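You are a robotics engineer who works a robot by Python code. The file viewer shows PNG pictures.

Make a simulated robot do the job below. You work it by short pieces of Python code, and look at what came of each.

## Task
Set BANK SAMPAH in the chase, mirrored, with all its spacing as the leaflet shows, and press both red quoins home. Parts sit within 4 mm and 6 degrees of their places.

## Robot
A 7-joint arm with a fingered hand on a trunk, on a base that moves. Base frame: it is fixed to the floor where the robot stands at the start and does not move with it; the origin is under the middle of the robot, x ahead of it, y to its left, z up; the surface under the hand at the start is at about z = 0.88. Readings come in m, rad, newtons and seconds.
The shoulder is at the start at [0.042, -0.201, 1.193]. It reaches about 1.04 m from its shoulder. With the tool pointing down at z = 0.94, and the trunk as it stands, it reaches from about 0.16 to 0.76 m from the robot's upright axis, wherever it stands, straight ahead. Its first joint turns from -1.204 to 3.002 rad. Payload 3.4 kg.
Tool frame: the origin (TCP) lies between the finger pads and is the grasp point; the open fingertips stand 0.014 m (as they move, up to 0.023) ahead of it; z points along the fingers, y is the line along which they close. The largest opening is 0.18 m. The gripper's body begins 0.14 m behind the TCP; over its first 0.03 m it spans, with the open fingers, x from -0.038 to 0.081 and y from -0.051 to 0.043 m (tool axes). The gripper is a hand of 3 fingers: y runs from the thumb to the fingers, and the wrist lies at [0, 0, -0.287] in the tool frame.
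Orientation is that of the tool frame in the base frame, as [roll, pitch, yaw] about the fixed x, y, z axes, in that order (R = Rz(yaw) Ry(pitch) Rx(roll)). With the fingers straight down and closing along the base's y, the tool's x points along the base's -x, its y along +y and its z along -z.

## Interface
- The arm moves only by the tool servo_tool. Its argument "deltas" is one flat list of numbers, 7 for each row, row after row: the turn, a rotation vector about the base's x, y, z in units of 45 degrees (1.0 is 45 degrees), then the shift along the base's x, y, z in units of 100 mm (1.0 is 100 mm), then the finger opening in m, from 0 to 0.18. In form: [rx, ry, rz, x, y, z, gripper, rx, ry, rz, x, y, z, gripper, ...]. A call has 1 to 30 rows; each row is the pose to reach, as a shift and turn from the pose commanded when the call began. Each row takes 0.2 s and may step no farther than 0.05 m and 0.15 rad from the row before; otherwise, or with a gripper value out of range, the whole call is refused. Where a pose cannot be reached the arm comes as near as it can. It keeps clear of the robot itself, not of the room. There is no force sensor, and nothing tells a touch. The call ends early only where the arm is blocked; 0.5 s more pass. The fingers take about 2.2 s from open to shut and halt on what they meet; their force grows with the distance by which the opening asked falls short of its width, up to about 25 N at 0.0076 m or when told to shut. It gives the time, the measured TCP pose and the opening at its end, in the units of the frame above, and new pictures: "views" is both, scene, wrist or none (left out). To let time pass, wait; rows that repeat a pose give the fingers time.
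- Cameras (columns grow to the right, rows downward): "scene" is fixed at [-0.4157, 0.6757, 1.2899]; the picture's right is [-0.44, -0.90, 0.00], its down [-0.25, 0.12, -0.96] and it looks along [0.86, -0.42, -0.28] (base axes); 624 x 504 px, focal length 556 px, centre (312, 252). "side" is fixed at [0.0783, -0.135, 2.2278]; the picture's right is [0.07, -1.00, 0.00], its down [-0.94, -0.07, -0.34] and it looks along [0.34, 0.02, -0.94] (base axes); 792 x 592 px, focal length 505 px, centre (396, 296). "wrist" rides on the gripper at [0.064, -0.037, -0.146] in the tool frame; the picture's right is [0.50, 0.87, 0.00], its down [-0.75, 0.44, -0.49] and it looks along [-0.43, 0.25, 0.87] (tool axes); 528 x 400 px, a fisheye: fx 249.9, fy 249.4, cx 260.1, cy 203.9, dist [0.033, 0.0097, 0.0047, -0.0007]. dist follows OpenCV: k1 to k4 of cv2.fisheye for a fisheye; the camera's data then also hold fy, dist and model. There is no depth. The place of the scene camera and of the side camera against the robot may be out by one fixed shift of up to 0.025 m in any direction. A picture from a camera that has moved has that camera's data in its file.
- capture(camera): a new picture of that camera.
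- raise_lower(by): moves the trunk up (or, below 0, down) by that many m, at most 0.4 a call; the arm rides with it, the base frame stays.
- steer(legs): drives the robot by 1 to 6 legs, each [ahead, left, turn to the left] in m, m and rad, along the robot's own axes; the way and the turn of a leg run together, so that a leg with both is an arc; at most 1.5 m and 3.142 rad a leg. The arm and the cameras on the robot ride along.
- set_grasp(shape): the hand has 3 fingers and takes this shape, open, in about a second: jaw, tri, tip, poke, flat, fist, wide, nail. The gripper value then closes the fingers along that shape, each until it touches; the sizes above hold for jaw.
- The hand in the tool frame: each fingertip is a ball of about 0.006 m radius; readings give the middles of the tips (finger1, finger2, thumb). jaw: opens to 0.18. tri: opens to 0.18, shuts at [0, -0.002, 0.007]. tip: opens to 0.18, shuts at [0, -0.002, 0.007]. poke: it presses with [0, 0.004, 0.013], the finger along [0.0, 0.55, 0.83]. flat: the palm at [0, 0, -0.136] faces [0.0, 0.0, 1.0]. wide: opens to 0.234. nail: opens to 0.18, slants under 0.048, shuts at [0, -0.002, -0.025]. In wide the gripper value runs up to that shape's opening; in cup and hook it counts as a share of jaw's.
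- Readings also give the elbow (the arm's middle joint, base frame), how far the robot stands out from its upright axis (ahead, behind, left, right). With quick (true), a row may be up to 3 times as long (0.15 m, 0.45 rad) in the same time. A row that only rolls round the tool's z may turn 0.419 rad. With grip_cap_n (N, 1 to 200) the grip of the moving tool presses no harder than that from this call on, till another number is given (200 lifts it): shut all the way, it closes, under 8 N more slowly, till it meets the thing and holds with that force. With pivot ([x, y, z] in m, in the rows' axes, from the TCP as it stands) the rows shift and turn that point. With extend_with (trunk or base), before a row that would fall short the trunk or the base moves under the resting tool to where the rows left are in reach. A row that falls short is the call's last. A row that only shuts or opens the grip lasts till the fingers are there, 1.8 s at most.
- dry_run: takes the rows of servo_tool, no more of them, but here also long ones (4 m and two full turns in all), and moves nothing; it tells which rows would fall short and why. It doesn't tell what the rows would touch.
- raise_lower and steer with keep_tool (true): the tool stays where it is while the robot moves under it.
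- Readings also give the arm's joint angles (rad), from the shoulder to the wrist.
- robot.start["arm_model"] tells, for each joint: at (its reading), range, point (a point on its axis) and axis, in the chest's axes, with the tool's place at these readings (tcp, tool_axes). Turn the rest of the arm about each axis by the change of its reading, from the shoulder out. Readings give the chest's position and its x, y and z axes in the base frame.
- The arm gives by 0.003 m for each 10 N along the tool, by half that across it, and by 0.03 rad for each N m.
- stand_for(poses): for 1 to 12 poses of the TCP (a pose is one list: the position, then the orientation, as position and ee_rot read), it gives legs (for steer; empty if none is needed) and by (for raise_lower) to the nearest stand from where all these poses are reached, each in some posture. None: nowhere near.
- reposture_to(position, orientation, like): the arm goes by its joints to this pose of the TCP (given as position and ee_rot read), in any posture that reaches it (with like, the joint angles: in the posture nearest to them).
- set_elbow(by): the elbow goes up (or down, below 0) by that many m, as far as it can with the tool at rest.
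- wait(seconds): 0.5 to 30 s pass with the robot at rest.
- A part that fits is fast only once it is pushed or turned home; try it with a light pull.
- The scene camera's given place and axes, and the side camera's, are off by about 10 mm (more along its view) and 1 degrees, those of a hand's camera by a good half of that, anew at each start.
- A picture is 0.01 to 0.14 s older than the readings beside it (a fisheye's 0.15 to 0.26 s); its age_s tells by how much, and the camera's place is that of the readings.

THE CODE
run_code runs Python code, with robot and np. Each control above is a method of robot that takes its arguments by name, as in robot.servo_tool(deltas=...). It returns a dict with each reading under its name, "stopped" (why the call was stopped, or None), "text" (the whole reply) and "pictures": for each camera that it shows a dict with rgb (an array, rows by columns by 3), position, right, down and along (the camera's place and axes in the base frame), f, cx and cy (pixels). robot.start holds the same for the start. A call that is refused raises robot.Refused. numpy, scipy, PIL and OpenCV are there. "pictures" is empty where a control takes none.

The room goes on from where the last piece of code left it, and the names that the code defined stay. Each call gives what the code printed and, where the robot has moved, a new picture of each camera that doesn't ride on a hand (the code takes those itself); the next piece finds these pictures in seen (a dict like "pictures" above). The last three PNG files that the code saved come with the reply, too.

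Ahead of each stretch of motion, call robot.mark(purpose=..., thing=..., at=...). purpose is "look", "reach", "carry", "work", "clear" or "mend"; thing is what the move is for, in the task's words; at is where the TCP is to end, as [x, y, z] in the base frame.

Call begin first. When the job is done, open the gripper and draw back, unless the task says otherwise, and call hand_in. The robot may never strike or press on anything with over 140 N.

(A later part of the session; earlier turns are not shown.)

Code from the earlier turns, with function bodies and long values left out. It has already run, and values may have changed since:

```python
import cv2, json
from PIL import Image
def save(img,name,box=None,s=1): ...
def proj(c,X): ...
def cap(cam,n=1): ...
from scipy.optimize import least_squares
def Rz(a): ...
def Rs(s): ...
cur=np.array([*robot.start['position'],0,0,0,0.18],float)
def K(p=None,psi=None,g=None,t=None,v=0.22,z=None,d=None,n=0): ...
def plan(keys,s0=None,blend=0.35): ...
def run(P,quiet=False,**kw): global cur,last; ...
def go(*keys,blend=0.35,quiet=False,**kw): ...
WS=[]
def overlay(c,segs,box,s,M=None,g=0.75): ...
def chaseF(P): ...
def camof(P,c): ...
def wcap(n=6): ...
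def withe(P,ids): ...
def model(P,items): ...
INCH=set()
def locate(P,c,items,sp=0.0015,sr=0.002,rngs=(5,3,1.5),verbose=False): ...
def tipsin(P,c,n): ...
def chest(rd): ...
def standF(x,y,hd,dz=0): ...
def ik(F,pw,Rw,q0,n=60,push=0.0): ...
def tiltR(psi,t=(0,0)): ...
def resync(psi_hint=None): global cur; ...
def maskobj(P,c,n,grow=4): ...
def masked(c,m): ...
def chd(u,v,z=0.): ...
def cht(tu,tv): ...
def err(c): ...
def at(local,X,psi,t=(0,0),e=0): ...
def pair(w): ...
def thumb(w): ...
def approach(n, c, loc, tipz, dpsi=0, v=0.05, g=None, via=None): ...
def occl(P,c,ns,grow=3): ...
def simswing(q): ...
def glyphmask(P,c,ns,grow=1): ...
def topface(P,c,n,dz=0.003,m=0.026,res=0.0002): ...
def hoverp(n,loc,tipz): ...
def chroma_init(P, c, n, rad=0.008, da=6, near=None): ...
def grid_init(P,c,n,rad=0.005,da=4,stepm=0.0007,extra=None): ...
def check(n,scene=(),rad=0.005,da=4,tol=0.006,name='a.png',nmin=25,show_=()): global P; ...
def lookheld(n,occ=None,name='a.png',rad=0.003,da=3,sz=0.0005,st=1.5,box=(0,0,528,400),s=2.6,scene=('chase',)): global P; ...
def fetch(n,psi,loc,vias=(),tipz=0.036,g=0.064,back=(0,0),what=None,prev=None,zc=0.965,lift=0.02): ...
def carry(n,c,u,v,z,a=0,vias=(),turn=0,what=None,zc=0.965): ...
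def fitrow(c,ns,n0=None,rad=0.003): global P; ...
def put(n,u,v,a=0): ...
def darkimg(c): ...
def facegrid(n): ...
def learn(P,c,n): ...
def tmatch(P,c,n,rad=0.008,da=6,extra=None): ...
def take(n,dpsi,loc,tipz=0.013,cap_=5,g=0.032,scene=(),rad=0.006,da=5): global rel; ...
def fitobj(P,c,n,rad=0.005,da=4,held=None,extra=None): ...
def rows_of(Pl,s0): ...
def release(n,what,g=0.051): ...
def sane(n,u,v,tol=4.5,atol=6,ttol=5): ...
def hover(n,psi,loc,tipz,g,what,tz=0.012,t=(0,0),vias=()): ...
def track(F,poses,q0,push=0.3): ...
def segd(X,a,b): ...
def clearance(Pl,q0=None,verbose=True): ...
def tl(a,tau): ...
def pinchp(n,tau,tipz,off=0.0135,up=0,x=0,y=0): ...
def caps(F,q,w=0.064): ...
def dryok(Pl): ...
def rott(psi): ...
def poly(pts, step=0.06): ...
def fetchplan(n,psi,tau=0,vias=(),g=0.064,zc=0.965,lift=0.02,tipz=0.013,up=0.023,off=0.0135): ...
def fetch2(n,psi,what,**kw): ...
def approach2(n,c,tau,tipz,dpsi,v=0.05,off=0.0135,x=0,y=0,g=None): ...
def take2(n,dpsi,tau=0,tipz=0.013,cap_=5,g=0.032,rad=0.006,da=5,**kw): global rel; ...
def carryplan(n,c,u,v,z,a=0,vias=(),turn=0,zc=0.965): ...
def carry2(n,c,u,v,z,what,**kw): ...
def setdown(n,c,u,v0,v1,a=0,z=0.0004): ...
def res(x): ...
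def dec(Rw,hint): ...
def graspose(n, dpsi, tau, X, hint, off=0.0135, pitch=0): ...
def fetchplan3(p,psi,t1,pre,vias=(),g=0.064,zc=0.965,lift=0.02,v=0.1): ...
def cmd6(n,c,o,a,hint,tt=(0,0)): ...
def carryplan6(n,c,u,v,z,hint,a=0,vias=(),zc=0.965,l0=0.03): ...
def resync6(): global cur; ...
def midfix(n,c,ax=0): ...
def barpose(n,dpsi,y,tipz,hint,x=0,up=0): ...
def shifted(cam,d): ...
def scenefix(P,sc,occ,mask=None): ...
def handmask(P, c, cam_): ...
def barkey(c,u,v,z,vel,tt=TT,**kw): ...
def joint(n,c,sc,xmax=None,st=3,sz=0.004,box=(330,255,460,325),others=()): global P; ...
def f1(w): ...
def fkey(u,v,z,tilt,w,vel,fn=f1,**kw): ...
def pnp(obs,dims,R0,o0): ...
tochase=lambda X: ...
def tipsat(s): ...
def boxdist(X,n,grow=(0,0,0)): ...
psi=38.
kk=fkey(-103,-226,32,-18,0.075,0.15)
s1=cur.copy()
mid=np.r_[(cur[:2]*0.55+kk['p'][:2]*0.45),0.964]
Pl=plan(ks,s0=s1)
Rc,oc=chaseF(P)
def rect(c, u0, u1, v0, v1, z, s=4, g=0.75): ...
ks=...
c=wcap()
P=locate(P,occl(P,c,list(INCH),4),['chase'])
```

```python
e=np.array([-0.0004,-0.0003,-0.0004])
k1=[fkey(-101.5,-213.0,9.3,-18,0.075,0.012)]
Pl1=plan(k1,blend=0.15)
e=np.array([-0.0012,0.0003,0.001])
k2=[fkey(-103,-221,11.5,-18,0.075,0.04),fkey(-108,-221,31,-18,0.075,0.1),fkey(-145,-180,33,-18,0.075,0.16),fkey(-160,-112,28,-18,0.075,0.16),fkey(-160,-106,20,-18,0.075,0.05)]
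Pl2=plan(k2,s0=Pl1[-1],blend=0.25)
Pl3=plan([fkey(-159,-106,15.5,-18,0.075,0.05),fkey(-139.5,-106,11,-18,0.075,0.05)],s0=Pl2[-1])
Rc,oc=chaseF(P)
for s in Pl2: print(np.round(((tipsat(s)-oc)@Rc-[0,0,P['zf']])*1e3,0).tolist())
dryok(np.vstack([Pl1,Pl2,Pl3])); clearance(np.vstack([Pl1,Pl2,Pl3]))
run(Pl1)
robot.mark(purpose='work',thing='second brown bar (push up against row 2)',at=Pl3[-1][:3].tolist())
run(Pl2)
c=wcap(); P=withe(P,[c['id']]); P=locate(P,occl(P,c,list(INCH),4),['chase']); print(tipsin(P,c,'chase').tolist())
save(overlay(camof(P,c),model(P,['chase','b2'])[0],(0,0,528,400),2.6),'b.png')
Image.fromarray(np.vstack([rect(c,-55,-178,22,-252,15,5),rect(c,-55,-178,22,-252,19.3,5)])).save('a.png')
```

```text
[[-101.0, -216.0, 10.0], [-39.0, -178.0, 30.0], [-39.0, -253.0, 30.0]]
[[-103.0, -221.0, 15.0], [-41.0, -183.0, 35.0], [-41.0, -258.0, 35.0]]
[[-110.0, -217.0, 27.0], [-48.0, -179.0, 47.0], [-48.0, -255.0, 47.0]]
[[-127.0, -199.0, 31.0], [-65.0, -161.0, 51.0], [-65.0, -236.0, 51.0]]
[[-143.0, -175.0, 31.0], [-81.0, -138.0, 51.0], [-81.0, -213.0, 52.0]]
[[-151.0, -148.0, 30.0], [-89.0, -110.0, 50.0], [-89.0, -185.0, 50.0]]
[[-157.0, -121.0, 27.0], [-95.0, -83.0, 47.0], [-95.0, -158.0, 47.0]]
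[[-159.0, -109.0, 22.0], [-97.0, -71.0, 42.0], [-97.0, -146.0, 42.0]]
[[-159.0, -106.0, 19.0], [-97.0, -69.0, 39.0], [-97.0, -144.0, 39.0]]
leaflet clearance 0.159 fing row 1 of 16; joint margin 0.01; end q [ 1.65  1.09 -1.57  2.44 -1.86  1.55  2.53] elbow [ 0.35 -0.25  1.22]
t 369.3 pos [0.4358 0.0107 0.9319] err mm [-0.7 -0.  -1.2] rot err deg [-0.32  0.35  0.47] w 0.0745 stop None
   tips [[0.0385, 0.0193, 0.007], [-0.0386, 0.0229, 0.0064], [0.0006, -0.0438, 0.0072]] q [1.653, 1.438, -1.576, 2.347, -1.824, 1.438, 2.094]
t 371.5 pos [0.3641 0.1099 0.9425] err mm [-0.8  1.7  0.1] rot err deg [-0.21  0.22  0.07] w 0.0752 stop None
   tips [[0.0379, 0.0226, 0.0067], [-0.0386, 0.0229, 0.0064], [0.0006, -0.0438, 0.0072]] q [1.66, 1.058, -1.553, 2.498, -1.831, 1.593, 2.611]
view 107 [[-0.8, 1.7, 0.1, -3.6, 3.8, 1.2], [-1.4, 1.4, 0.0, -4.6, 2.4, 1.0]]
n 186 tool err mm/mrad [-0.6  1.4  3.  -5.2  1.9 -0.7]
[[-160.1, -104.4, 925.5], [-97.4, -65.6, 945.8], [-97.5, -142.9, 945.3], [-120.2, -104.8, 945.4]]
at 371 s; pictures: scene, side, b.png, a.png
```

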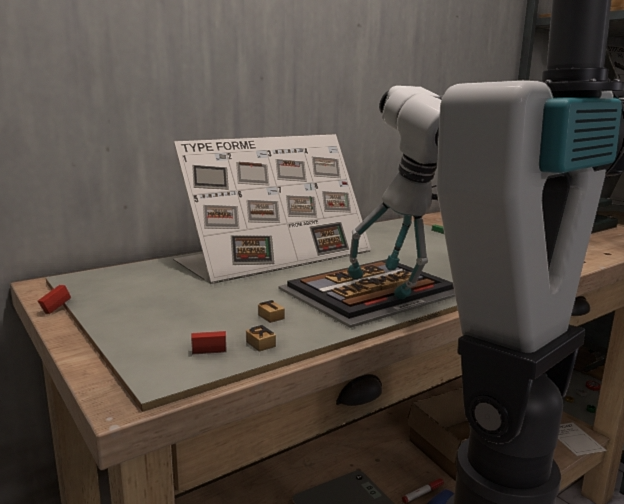

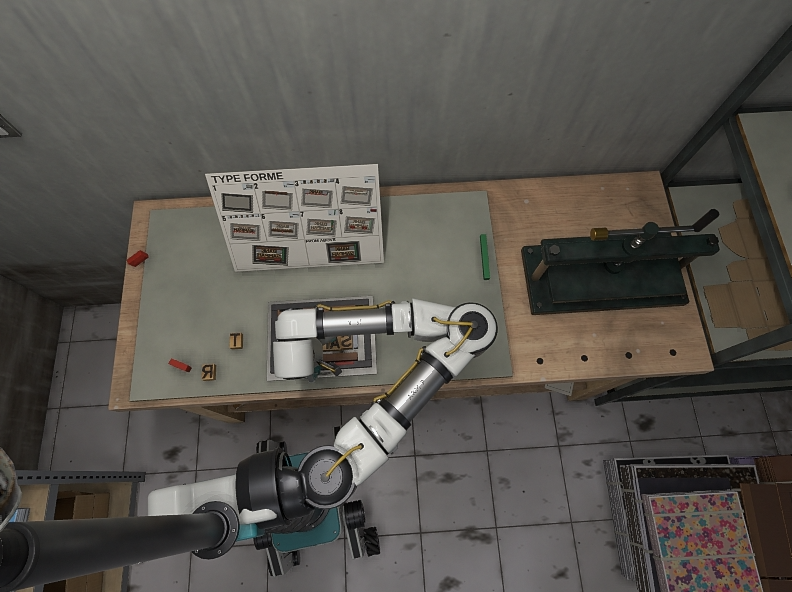

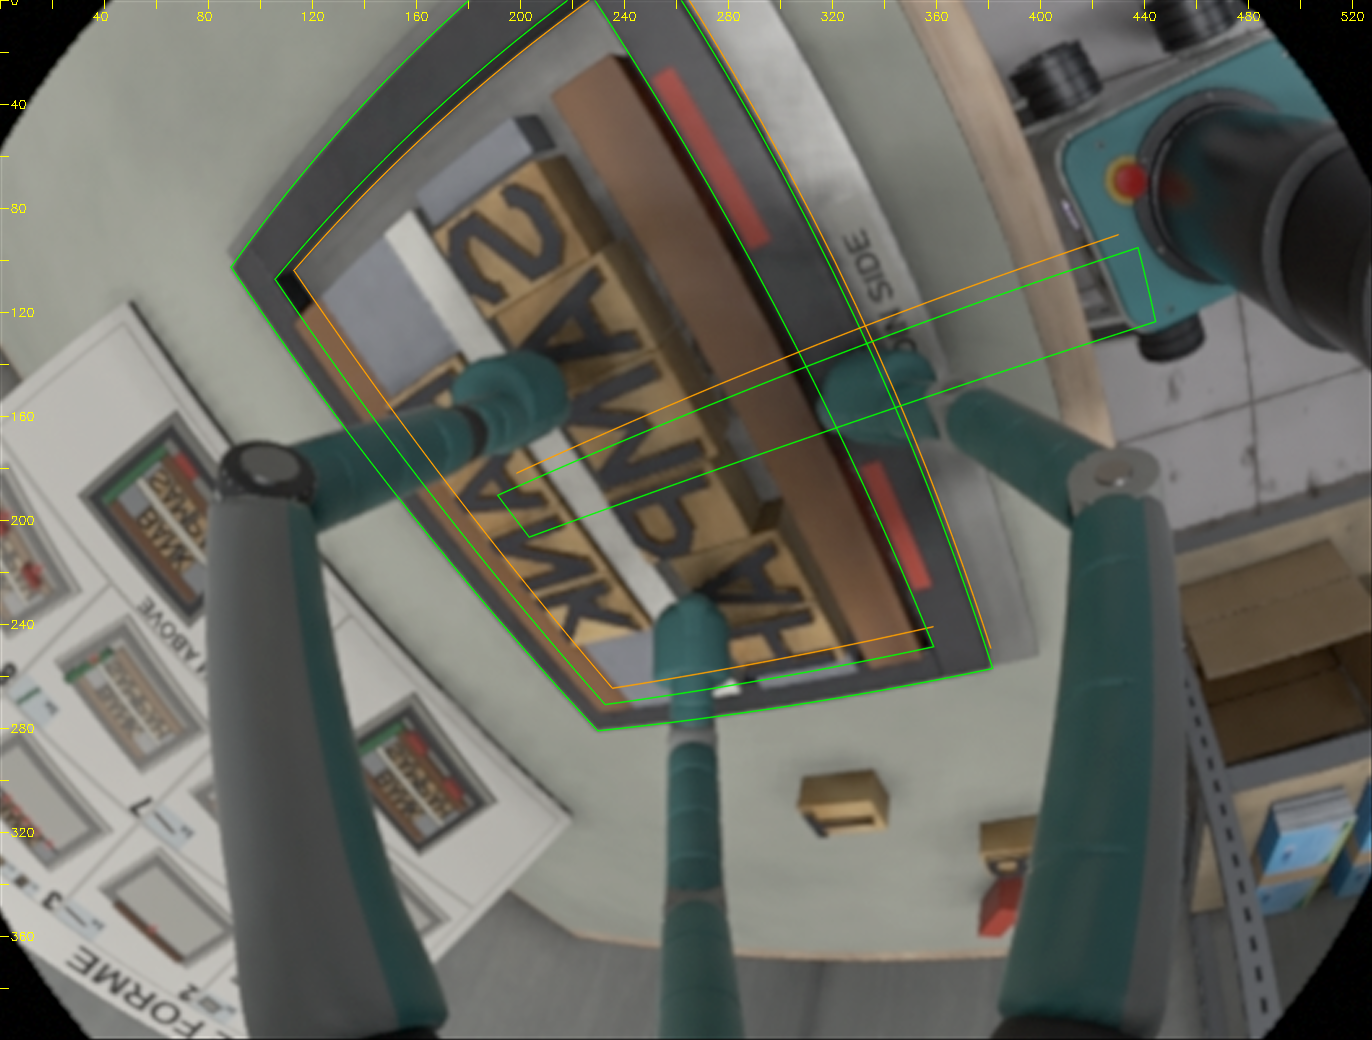

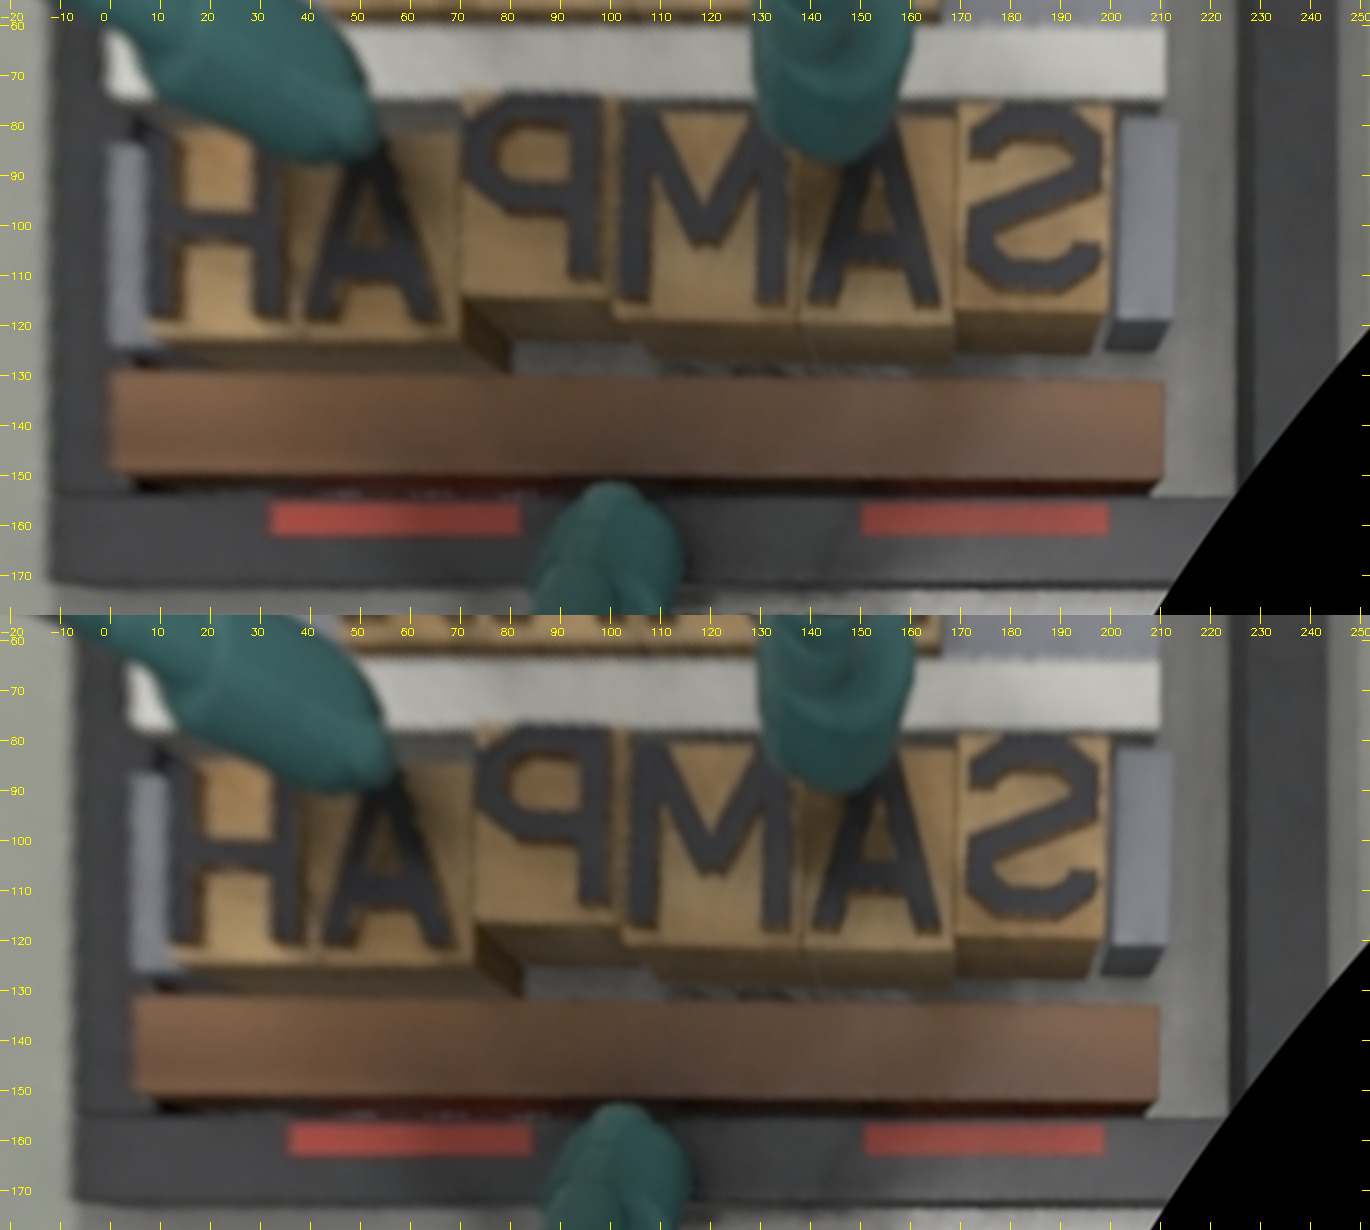

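```python
put('b2',-0.1400,-0.1056,89.8)
e=np.array([-0.0006,0.0012,0.0028])
ks=[fkey(-158.5,-105.5,16.3,-18,0.075,0.025),fkey(-152,-105.5,16.0,-18,0.075,0.02),fkey(-149.5,-105.5,15.0,-18,0.075,0.02)]
go(*ks,blend=0.15)
c=wcap(); P=withe(P,[c['id']]); P=locate(P,occl(P,c,list(INCH),4),['chase']); print(tipsin(P,c,'chase').tolist())
Image.fromarray(rect(c,-55,-178,22,-252,15,5)).save('a.png')
```

```text
t 373.0 pos [0.3738 0.1093 0.9355] err mm [-0.8  0.  -0.1] rot err deg [-0.04  0.28  0.17] w 0.073 stop None
   tips [[0.0368, 0.0206, 0.0083], [-0.0386, 0.0229, 0.0064], [0.0006, -0.0438, 0.0072]] q [1.642, 1.073, -1.559, 2.471, -1.852, 1.576, 2.573]
view 108 [[-0.8, 0.0, -0.1, -0.7, 4.9, 3.0], [-1.9, -0.8, 1.0, -2.7, 4.5, 3.4]]
n 155 tool err mm/mrad [-1.3  0.4  1.5 -4.1  3.9  0. ]
[[-148.9, -106.8, 916.3], [-88.5, -66.7, 937.5], [-88.5, -144.1, 936.9], [-111.2, -106.0, 937.0]]
at 373 s; pictures: scene, side, a.png
```

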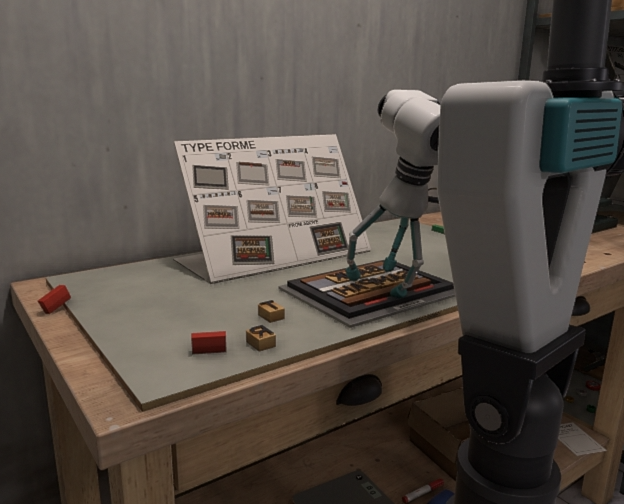

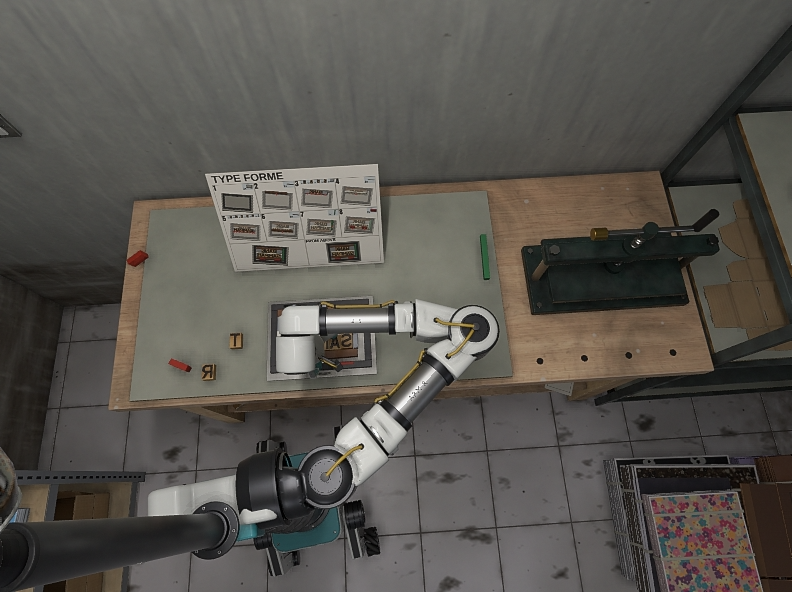

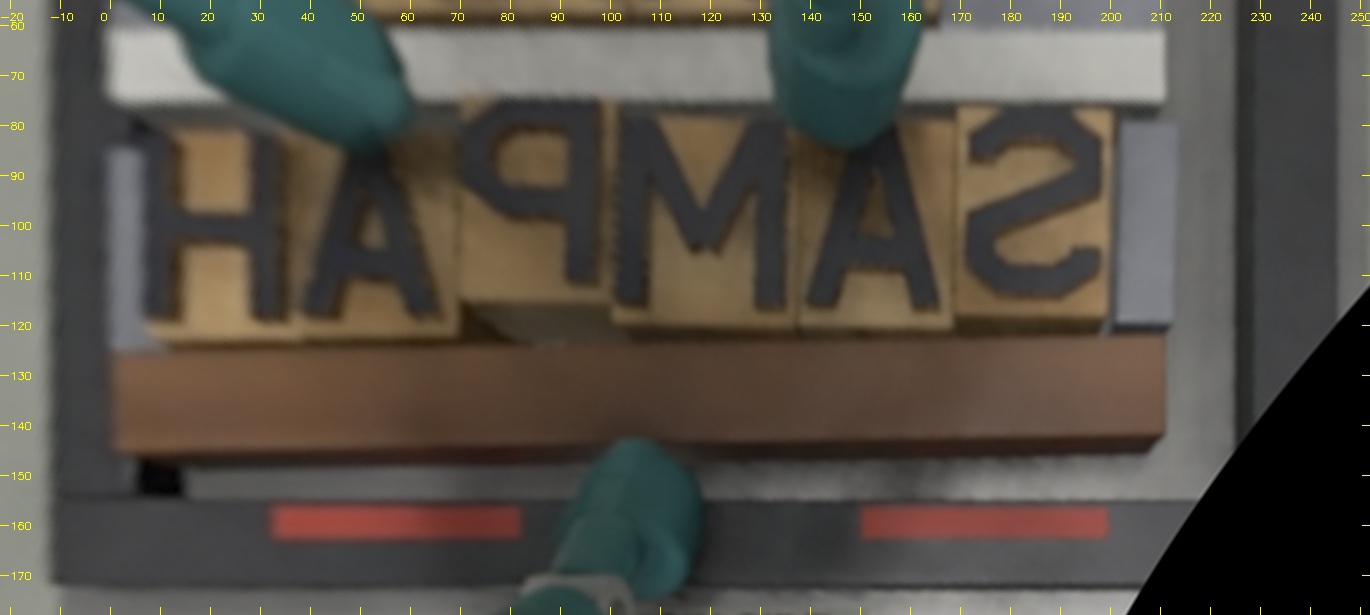

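```python
e=np.array([-0.0010,0.0004,0.0015])
ks=[fkey(-145.5,-104,12.6,-18,0.075,0.02),fkey(-138.6,-104,11,-18,0.075,0.015)]
go(*ks,blend=0.15)
c=wcap(); P=withe(P,[c['id']]); P=locate(P,occl(P,c,list(INCH),4),['chase']); print(tipsin(P,c,'chase').tolist())
Image.fromarray(np.vstack([rect(c,10,-178,22,-252,15,5)])).save('a.png')
```

```text
t 374.6 pos [0.385  0.1132 0.9331] err mm [-0.6  0.2  0.2] rot err deg [-0.28  0.31  0.12] w 0.0763 stop None
   tips [[0.0407, 0.0233, 0.0081], [-0.0386, 0.0229, 0.0064], [0.0006, -0.0438, 0.0072]] q [1.632, 1.065, -1.56, 2.438, -1.864, 1.566, 2.548]
view 109 [[-0.6, 0.2, 0.2, -4.9, 5.4, 2.2], [-1.2, -0.1, 0.1, -1.7, 4.5, 3.1]]
n 154 tool err mm/mrad [-1.1  0.5  0.7 -4.6  3.2 -0.7]
[[-141.8, -104.2, 911.5], [-76.8, -64.5, 934.0], [-76.9, -141.9, 933.4], [-99.6, -103.7, 933.6]]
at 375 s; pictures: scene, side, a.png
```

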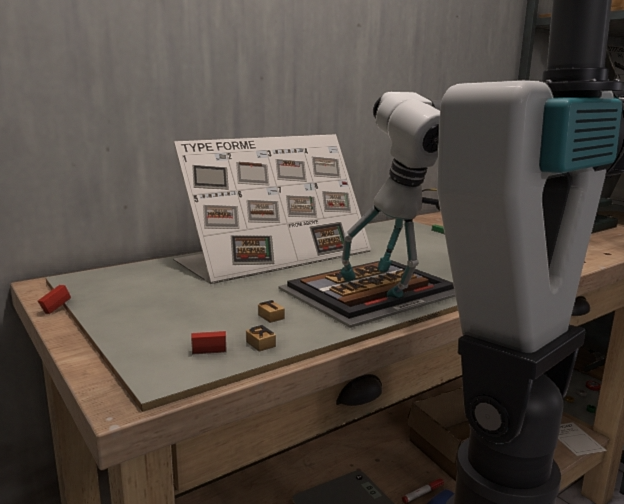

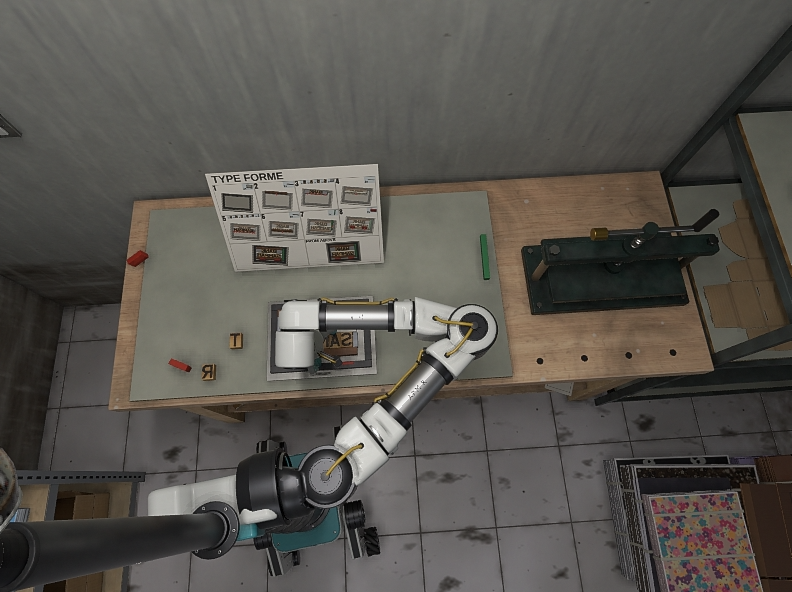

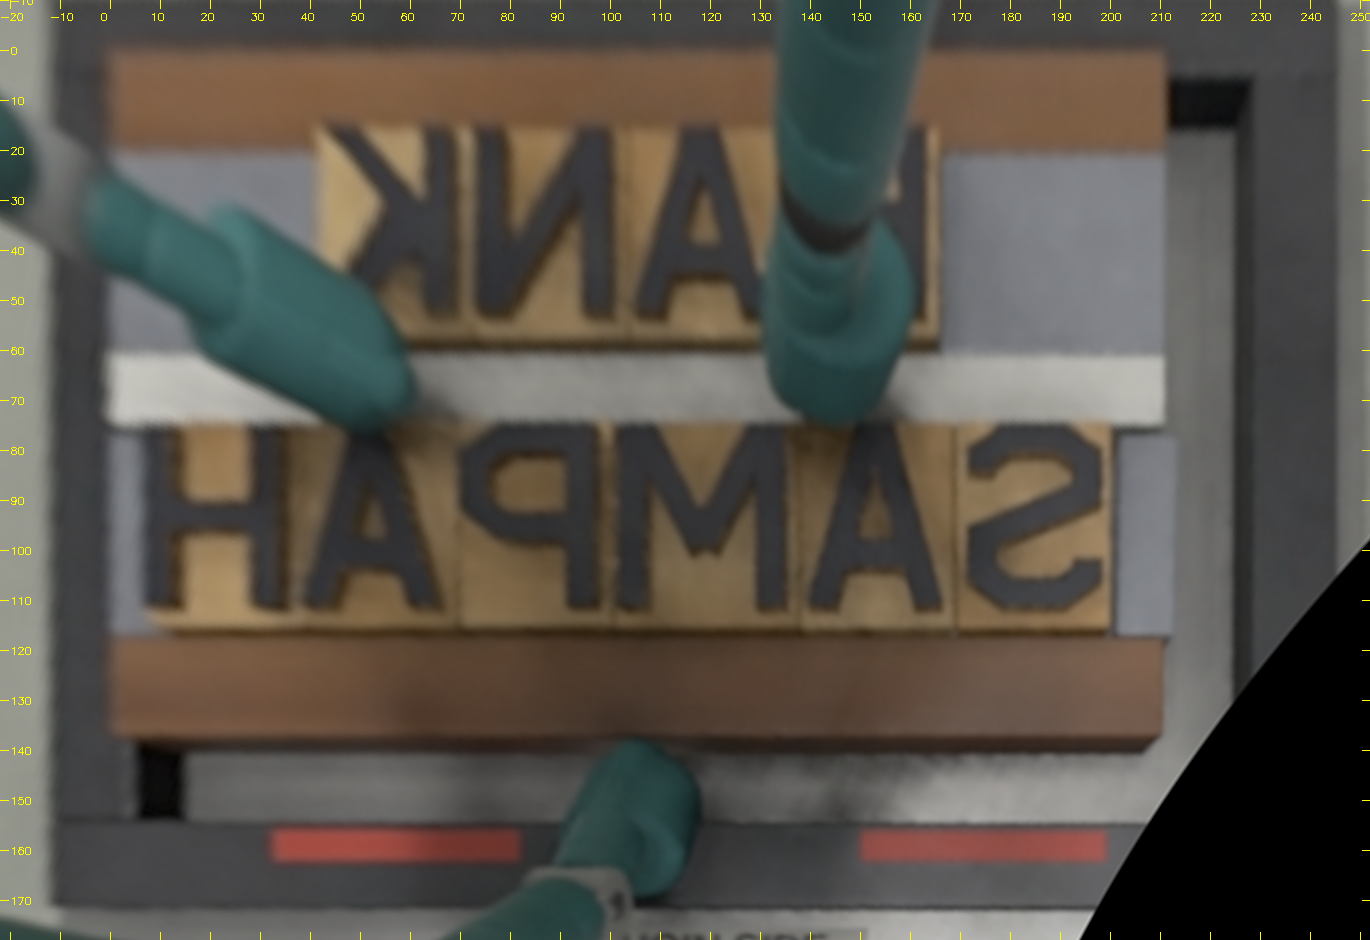

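```python
def crops(ids,X,half=0.05,size=330,name='a.png',cols=4,g=0.7,segs=None):
    ims=[]
    for i in ids:
        cc=WS[i] if isinstance(i,int) else i; cm=camof(P,cc); uv=proj(cm,np.array([X]))[0]; d=np.linalg.norm(np.array(cm['position'])-X); h=cc['f']*half/d
        if not(0<uv[0]<cc['rgb'].shape[1] and 0<uv[1]<cc['rgb'].shape[0]): continue
        s=size/(2*h); Mx=np.array([[s,0,-(uv[0]-h)*s],[0,s,-(uv[1]-h)*s]])
        im=cv2.warpAffine(np.ascontiguousarray(cc['rgb']).astype(np.float32),Mx,(size,size),flags=cv2.INTER_CUBIC); im=(255*(np.clip(im,0,255)/255)**g).astype(np.uint8).copy()
        if segs is not None:
            for a,b in segs:
                q=proj(cm,np.linspace(a,b,5))@Mx[:,:2].T+Mx[:,2]; cv2.polylines(im,[np.round(q*16).astype(np.int32)],False,(0,255,0),1,cv2.LINE_AA,4)
        cv2.putText(im,'%s d=%.2f'%(i if isinstance(i,int) else 'c',d),(4,14),0,0.45,(255,255,0),1); ims.append(im)
    while len(ims)%cols: ims.append(np.zeros_like(ims[0]))
    Image.fromarray(np.vstack([np.hstack(ims[k:k+cols]) for k in range(0,len(ims),cols)])).save(name)
Xq=np.array([0.301,0.461,0.908])
ds=[]
for i in (WS.keys() if isinstance(WS,dict) else range(len(WS))):
    try:
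        cm=camof(P,WS[i]); uv=proj(cm,np.array([Xq]))[0]; d=np.linalg.norm(np.array(cm['position'])-Xq)
        if 15<uv[0]<513 and 15<uv[1]<385 and np.dot(Xq-np.array(cm['position']),cm['along'])>0:
            x,y=int(uv[0]),int(uv[1]); pt=WS[i]['rgb'][y-12:y+12,x-12:x+12].astype(float); red=((pt[...,0]>1.6*pt[...,1])&(pt[...,0]>50)).mean()
            if red>0.1: ds.append((round(d,3),i,round(red,2),np.round(np.array(cm['position'])-Xq,2).tolist()))
    except Exception as ex: pass
ds.sort(); print(*ds,sep='\n')
crops([d[1] for d in ds[:16]],Xq)
```

```text
(np.float64(0.159), 23, np.float64(0.93), [0.01, -0.02, 0.16])
(np.float64(0.159), 24, np.float64(0.93), [0.01, -0.02, 0.16])
(np.float64(0.161), 25, np.float64(0.96), [0.01, -0.02, 0.16])
(np.float64(0.183), 22, np.float64(0.88), [0.01, -0.02, 0.18])
(np.float64(0.249), 49, np.float64(0.7), [0.1, -0.06, 0.22])
(np.float64(0.255), 33, np.float64(0.92), [0.16, 0.12, 0.16])
(np.float64(0.266), 29, np.float64(0.76), [0.17, -0.13, 0.16])
(np.float64(0.266), 71, np.float64(0.76), [0.12, 0.17, 0.16])
(np.float64(0.27), 32, np.float64(0.94), [0.16, 0.12, 0.18])
(np.float64(0.281), 28, np.float64(0.18), [0.17, -0.13, 0.18])
(np.float64(0.282), 70, np.float64(0.74), [0.12, 0.17, 0.19])
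(np.float64(0.3), 14, np.float64(0.72), [0.12, 0.02, 0.27])
(np.float64(0.359), 13, np.float64(0.77), [0.06, -0.31, 0.16])
(np.float64(0.363), 48, np.float64(0.48), [0.13, -0.3, 0.16])
(np.float64(0.365), 12, np.float64(0.72), [0.06, -0.31, 0.18])
(np.float64(0.366), 57, np.float64(0.75), [0.13, -0.3, 0.17])
(np.float64(0.376), 53, np.float64(0.7), [0.13, -0.31, 0.17])
(np.float64(0.378), 67, np.float64(0.39), [0.2, 0.3, 0.11])
(np.float64(0.389), 56, np.float64(0.71), [0.13, -0.31, 0.2])
(np.float64(0.397), 66, np.float64(0.29), [0.2, 0.32, 0.13])
(np.float64(0.399), 52, np.float64(0.29), [0.13, -0.32, 0.19])
(np.float64(0.424), 61, np.float64(0.6), [0.01, -0.39, 0.17])
(np.float64(0.425), 27, np.float64(0.67), [0.07, -0.38, 0.17])
(np.float64(0.428), 104, np.float64(0.71), [0.15, -0.36, 0.18])
(np.float64(0.434), 103, np.float64(0.71), [0.15, -0.36, 0.2])
(np.float64(0.435), 102, np.float64(0.69), [0.15, -0.35, 0.21])
(np.float64(0.442), 60, np.float64(0.57), [0.01, -0.4, 0.19])
(np.float64(0.446), 20, np.float64(0.48), [0.2, -0.36, 0.17])
(np.float64(0.446), 21, np.float64(0.27), [0.2, -0.36, 0.17])
(np.float64(0.453), 26, np.float64(0.6), [0.07, -0.4, 0.2])
(np.float64(0.457), 108, np.float64(0.12), [0.0, -0.43, 0.16])
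(np.float64(0.459), 92, np.float64(0.48), [0.05, -0.42, 0.17])
(np.float64(0.46), 44, np.float64(0.51), [0.15, -0.4, 0.17])
(np.float64(0.46), 65, np.float64(0.62), [0.14, -0.4, 0.17])
(np.float64(0.46), 107, np.float64(0.4), [-0.01, -0.43, 0.17])
(np.float64(0.463), 91, np.float64(0.47), [0.05, -0.43, 0.17])
(np.float64(0.465), 42, np.float64(0.18), [0.12, -0.41, 0.18])
(np.float64(0.465), 90, np.float64(0.46), [0.05, -0.43, 0.18])
(np.float64(0.467), 88, np.float64(0.43), [0.0, -0.43, 0.19])
(np.float64(0.467), 89, np.float64(0.42), [0.03, -0.43, 0.18])
(np.float64(0.474), 64, np.float64(0.58), [0.14, -0.41, 0.19])
(np.float64(0.488), 69, np.float64(0.55), [0.15, -0.43, 0.17])
(np.float64(0.489), 7, np.float64(0.53), [0.2, -0.41, 0.16])
(np.float64(0.491), 73, np.float64(0.66), [0.15, -0.44, 0.17])
(np.float64(0.508), 68, np.float64(0.5), [0.15, -0.44, 0.19])
(np.float64(0.509), 6, np.float64(0.49), [0.2, -0.42, 0.21])
(np.float64(0.509), 72, np.float64(0.58), [0.15, -0.44, 0.2])
(np.float64(0.524), 39, np.float64(0.48), [0.21, -0.45, 0.16])
(np.float64(0.538), 38, np.float64(0.46), [0.21, -0.46, 0.19])
(np.float64(0.601), 5, np.float64(0.26), [0.23, -0.52, 0.2])
(np.float64(0.659), 87, np.float64(0.31), [0.16, -0.62, 0.16])
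(np.float64(0.665), 81, np.float64(0.29), [0.16, -0.62, 0.18])
(np.float64(0.665), 86, np.float64(0.28), [0.16, -0.62, 0.18])
(np.float64(0.812), 0, np.float64(0.18), [0.01, -0.71, 0.4])
at 375 s; pictures: a.png
```

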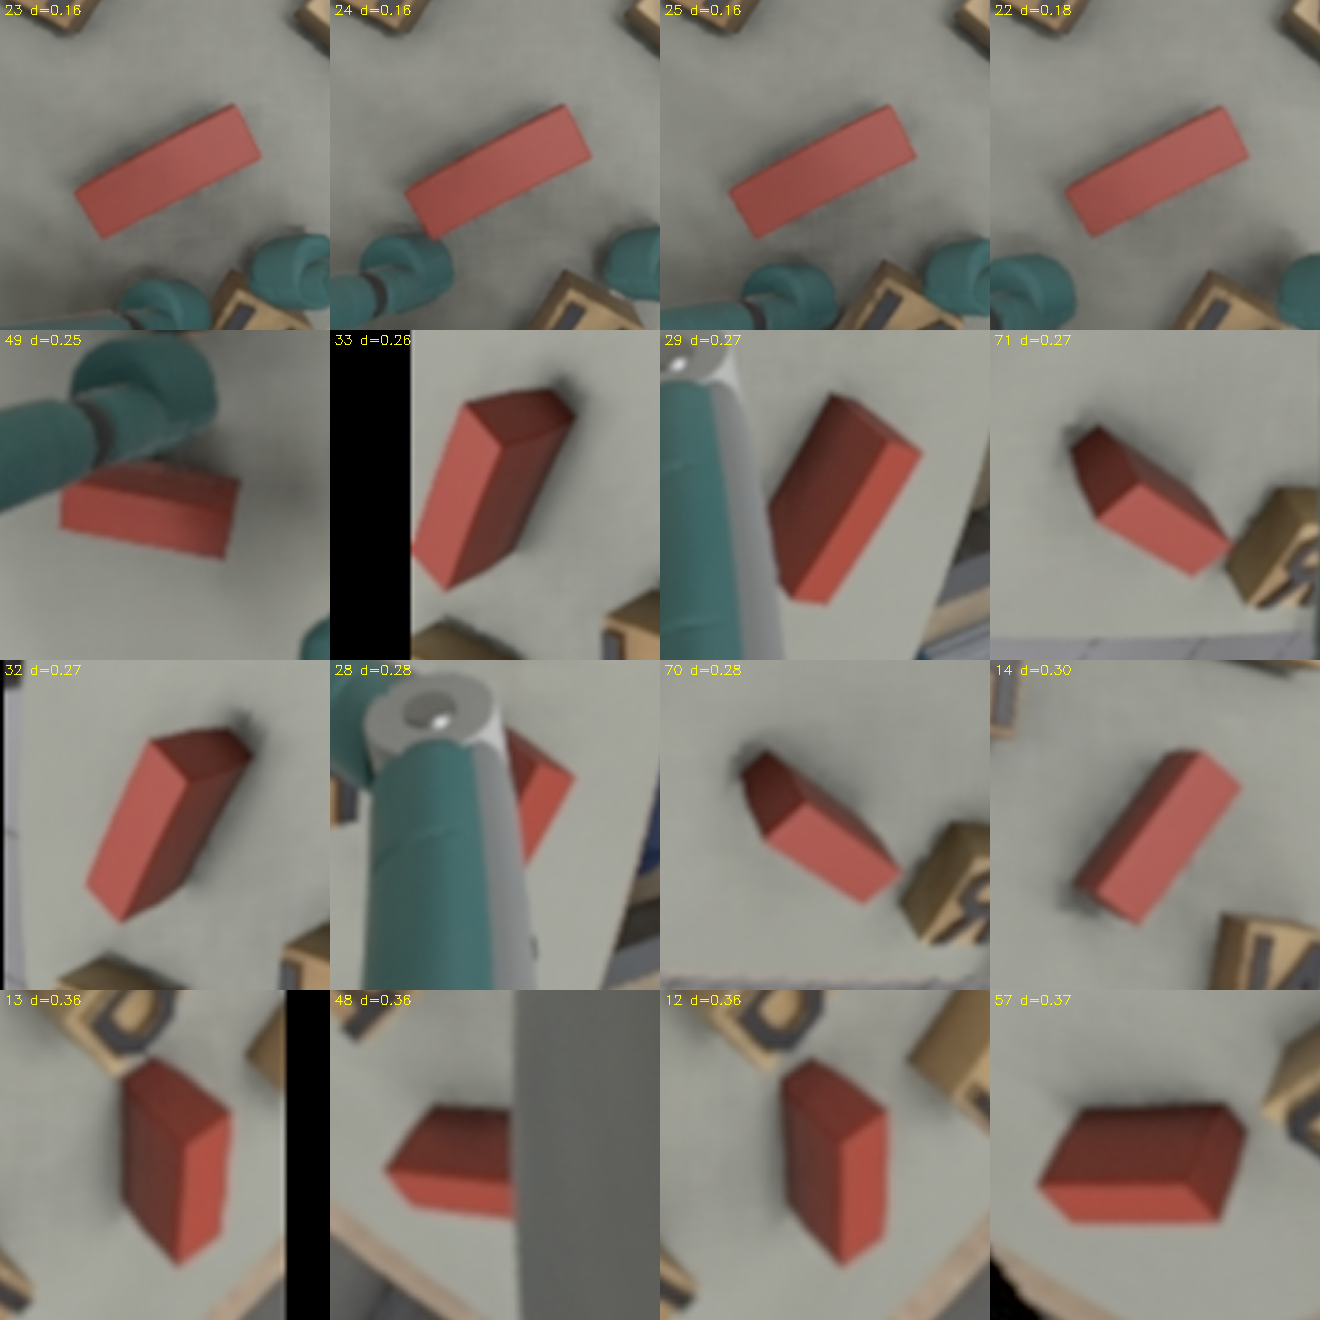

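```python
from scipy.spatial import ConvexHull
from scipy.ndimage import map_coordinates
def qverts(D):
    L,Wt,Wm,Wb,H,Hm=D
    return np.array([[sx*L/2,sy*w/2,z] for sx in(-1,1) for sy in(-1,1) for w,z in((Wt,H),(Wm,Hm),(Wb,0))])
def qsegs(D,R,o):
    V=qverts(D)@R.T+o; I=[(0,1),(1,2),(3,4),(4,5),(0,3),(2,5)]; I=I+[(a+6,b+6) for a,b in I]+[(k,k+6) for k in range(6)]
    return [(V[a],V[b]) for a,b in I]
def hullpts(cm,V):
    d=V-np.array(cm['position']); a=d.mean(0); a/=np.linalg.norm(a); b=np.cross(a,[0.3,0.5,0.8]); b/=np.linalg.norm(b); c_=np.cross(a,b)
    q=np.c_[d@b,d@c_]/(d@a)[:,None]; return ConvexHull(q).vertices
def qmeas(cc,V,sh=(0,0),rng=2.5,lin=True):
    cm=camof(P,cc); h=hullpts(cm,V); img=cc['rgb'].astype(float)/255
    if lin: img=img**2.2
    uvc=proj(cm,V.mean(0)[None])[0]+sh; out=[]
    for a,b in zip(h,np.roll(h,-1)):
        A,B=proj(cm,V[[a,b]]); n=int(np.linalg.norm(A-B)/1.5)
        if n<2: continue
        for f in (np.arange(n)+0.5)/n:
            if min(f,1-f)*np.linalg.norm(A-B)<1.0: continue
            q=proj(cm,np.array([V[a]+(V[b]-V[a])*(f+k) for k in(0,0.01)]))+sh; t=q[1]-q[0]; t/=np.linalg.norm(t); nn=np.array([t[1],-t[0]]); nn*=np.sign(nn@(q[0]-uvc))
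            s=np.linspace(-rng,rng,21); pts=q[0]+s[:,None]*nn
            if pts.min()<1 or pts[:,0].max()>img.shape[1]-2 or pts[:,1].max()>img.shape[0]-2: continue
            pr=np.stack([map_coordinates(img[...,k],[pts[:,1],pts[:,0]],order=1) for k in range(3)],1); ci,co=pr[0],pr[-1]
            if not(ci[0]>1.8*ci[1] and co[0]<1.75*co[1] and co[0]>0.75*co[1] and co[1]>0.03): continue
            al=(pr-ci)@(co-ci)/((co-ci)@(co-ci)); k=np.argmax(al>0.5); s0=s[k-1]+(0.5-al[k-1])/(al[k]-al[k-1])*(s[1]-s[0])
            out.append((a,b,f,*(q[0]+s0*nn),*nn))
    return np.array(out).reshape(-1,7)
def qres(cc,V,M,sh=(0,0)):
    if not len(M): return np.zeros(0)
    X=V[M[:,0].astype(int)]*(1-M[:,2:3])+V[M[:,1].astype(int)]*M[:,2:3]
    return ((proj(camof(P,cc),X)+sh-M[:,3:5])*M[:,5:7]).sum(1)
def redc(cc,X,r=25):
    uv=proj(camof(P,cc),X[None])[0]; im=cc['rgb'].astype(float); m=(im[...,0]>1.4*im[...,1])&(im[...,0]>40)&(im[...,1]<1.25*im[...,2]); yy,xx=np.nonzero(m); k=np.hypot(xx-uv[0],yy-uv[1])<r
    return np.array([xx[k].mean(),yy[k].mean()])
ids=[23,22,33,32,71,70,14,13,12,57,56,104,103,102]
for lin in (True,False):
    x=np.r_[0.050,0.016,0.016,0.010,0.028,0.010,0.301,0.461,np.radians(72),np.zeros(2*len(ids))]
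    Vof=lambda x: qverts(x[:6])@Rz(np.degrees(x[8])).T+[x[6],x[7],P['zm']]
    for k,i in enumerate(ids):
        cm=camof(P,WS[i]); V=Vof(x); q=proj(cm,V[hullpts(cm,V)]); mo=cv2.moments(q.astype(np.float32)); x[9+2*k:11+2*k]=redc(WS[i],V.mean(0),np.ptp(q,axis=0).max()*0.75)-[mo['m10']/mo['m00'],mo['m01']/mo['m00']]
    for it in range(6):
        Ms=[qmeas(WS[i],Vof(x),x[9+2*k:11+2*k],3 if it<3 else 2.5,lin) for k,i in enumerate(ids)]
        f=lambda x: np.concatenate([qres(WS[i],Vof(x),Ms[k],x[9+2*k:11+2*k]) for k,i in enumerate(ids)]+[x[9:]*0.1])
        s=least_squares(f,x,x_scale=np.r_[[.001]*8,.02,np.ones(2*len(ids))],loss='soft_l1',f_scale=0.3); x=s.x
    print(lin,np.round(x[:6]*1e3,2),np.round(x[6:8],4),np.degrees(x[8]),'rms',np.sqrt(np.mean(s.fun**2)),[len(m) for m in Ms]); print(np.round(x[9:],1))
    if lin: xl=x.copy()
crops(ids,Xq,segs=qsegs(x[:6],Rz(np.degrees(x[8])),[x[6],x[7],P['zm']]))
```

```text
True [   24.59    38.28    16.07    68.7  -3768.18    72.26] [0.2984 0.4525] 72.04301065480757 rms 0.6469087704316331 [16, 14, 0, 0, 4, 3, 11, 11, 13, 11, 7, 5, 6, 5]
[ 3.8 -1.5  0.6 -0.  -0.  -0.  -0.  -0.  -0.6  0.2  0.2  0.2 -3.1  6.7  0.1 -3.4  2.1 -2.4 -3.   0.3  0.4  1.3  0.2  0.3  0.3 -0.3  0.2 -0.4]
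False [ 50.13  16.12  13.94 -33.56  28.83  15.7 ] [0.3    0.4634] 72.2351760152423 rms 0.18866826907578552 [137, 118, 54, 59, 48, 46, 45, 42, 40, 46, 40, 32, 38, 38]
[ 3.  -3.9  1.8 -3.   0.5  0.1  2.4  1.5  0.4  0.4  0.2 -0.8 -1.7 -0.3 -0.7  0.3 -0.4  0.5 -1.6 -0.6 -1.6 -0.5 -1.2 -1.2 -1.2 -1.1 -1.3 -0.6]
at 375 s; pictures: a.png
```

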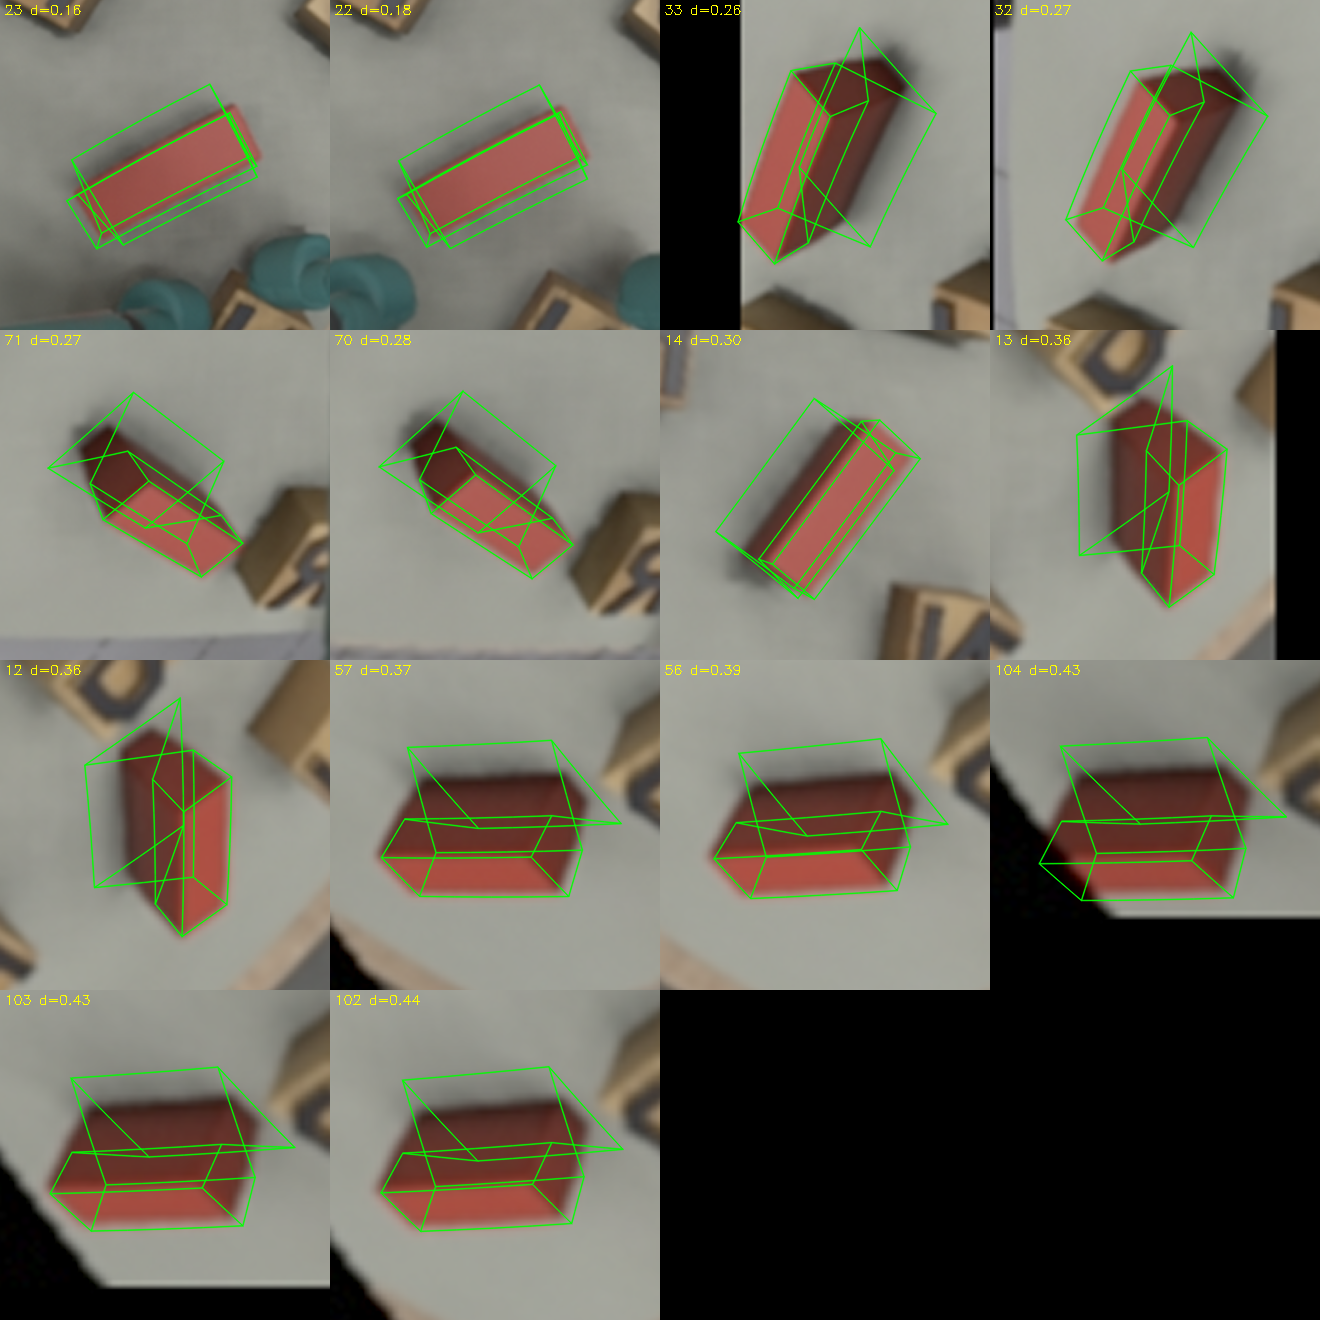

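```python
def qmeas(cc,V,sh=(0,0),rng=2.5,gam=1.0):
    cm=camof(P,cc); h=hullpts(cm,V); img=cc['rgb'].astype(float)/255
    uvc=proj(cm,V.mean(0)[None])[0]+sh; out=[]
    for a,b in zip(h,np.roll(h,-1)):
        A,B=proj(cm,V[[a,b]]); n=int(np.linalg.norm(A-B)/1.2)
        if n<2: continue
        for f in (np.arange(n)+0.5)/n:
            if min(f,1-f)*np.linalg.norm(A-B)<0.8: continue
            q=proj(cm,np.array([V[a]+(V[b]-V[a])*(f+k) for k in(0,0.01)]))+sh; t=q[1]-q[0]; t/=np.linalg.norm(t); nn=np.array([t[1],-t[0]]); nn*=np.sign(nn@(q[0]-uvc))
            s=np.linspace(-rng,rng,21); pts=q[0]+s[:,None]*nn
            if pts.min()<1 or pts[:,0].max()>img.shape[1]-2 or pts[:,1].max()>img.shape[0]-2: continue
            pr=np.stack([map_coordinates(img[...,k],[pts[:,1],pts[:,0]],order=1) for k in range(3)],1); ci,co=pr[0],pr[-1]
            if not(ci[0]>1.45*ci[1] and ci[1]<1.35*ci[2] and co[0]<1.2*co[1] and co[0]>0.85*co[1] and co[1]>0.12): continue
            pr=pr**gam; ci,co=pr[0],pr[-1]
            al=(pr-ci)@(co-ci)/((co-ci)@(co-ci)); k=np.argmax(al>0.5); s0=s[k-1]+(0.5-al[k-1])/(al[k]-al[k-1])*(s[1]-s[0])
            out.append((a,b,f,*(q[0]+s0*nn),*nn))
    return np.array(out).reshape(-1,7)
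ids=[23,22,33,32,71,70,14,13,12,57,56,103,102]
D0=np.r_[0.050,0.016,0.016,0.010,0.029,0.008]
for gam in (2.2,1.0):
    x=np.r_[D0,0.3007,0.4622,np.radians(72.2),np.zeros(2*len(ids))]
    for k,i in enumerate(ids):
        cm=camof(P,WS[i]); V=Vof(x); q=proj(cm,V[hullpts(cm,V)]); mo=cv2.moments(q.astype(np.float32)); x[9+2*k:11+2*k]=redc(WS[i],V.mean(0),np.ptp(q,axis=0).max()*0.65)-[mo['m10']/mo['m00'],mo['m01']/mo['m00']]
    for it in range(7):
        Ms=[qmeas(WS[i],Vof(x),x[9+2*k:11+2*k],3.5 if it<3 else 2.5,gam) for k,i in enumerate(ids)]
        f=lambda x: np.concatenate([qres(WS[i],Vof(x),Ms[k],x[9+2*k:11+2*k]) for k,i in enumerate(ids)]+[x[9:]*0.1,(x[:6]-D0)/0.01])
        s=least_squares(f,x,x_scale=np.r_[[.001]*8,.02,np.ones(2*len(ids))],loss='soft_l1',f_scale=0.3); x=s.x
    print(gam,np.round(x[:6]*1e3,2),np.round(x[6:8],4),np.degrees(x[8]),'rms',np.sqrt(np.mean(s.fun**2)),[len(m) for m in Ms]); print(np.round(x[9:],1))
crops(ids,Xq,segs=qsegs(x[:6],Rz(np.degrees(x[8])),[x[6],x[7],P['zm']]))
```

```text
2.2 [50.19 15.69 14.79 13.46 28.52 12.83] [0.3027 0.463 ] 72.44270878703811 rms 0.28161256927992323 [176, 151, 97, 108, 83, 80, 92, 77, 73, 78, 69, 62, 66]
[ 6.  -0.2  4.6  0.4 -2.3 -1.5 -0.3  0.  -1.6  2.9 -1.5  1.7  0.7  1.   1.4 -0.7  1.6 -0.5 -0.2  1.4 -0.3  1.4 -0.1  0.7 -0.1  1.1]
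1.0 [50.32 15.88 14.08 12.2  27.62 10.6 ] [0.3    0.4629] 72.29702936605392 rms 0.18953886790277702 [171, 152, 96, 101, 77, 71, 89, 74, 69, 71, 66, 61, 61]
[ 2.5 -2.6  1.4 -2.  -0.5 -0.   1.4  1.4  0.4  1.3  0.2  0.1 -1.3  0.2  0.1  1.2  0.3  1.3 -2.1  0.4 -2.1  0.4 -1.7 -0.2 -1.7  0.3]
at 375 s; pictures: a.png
```

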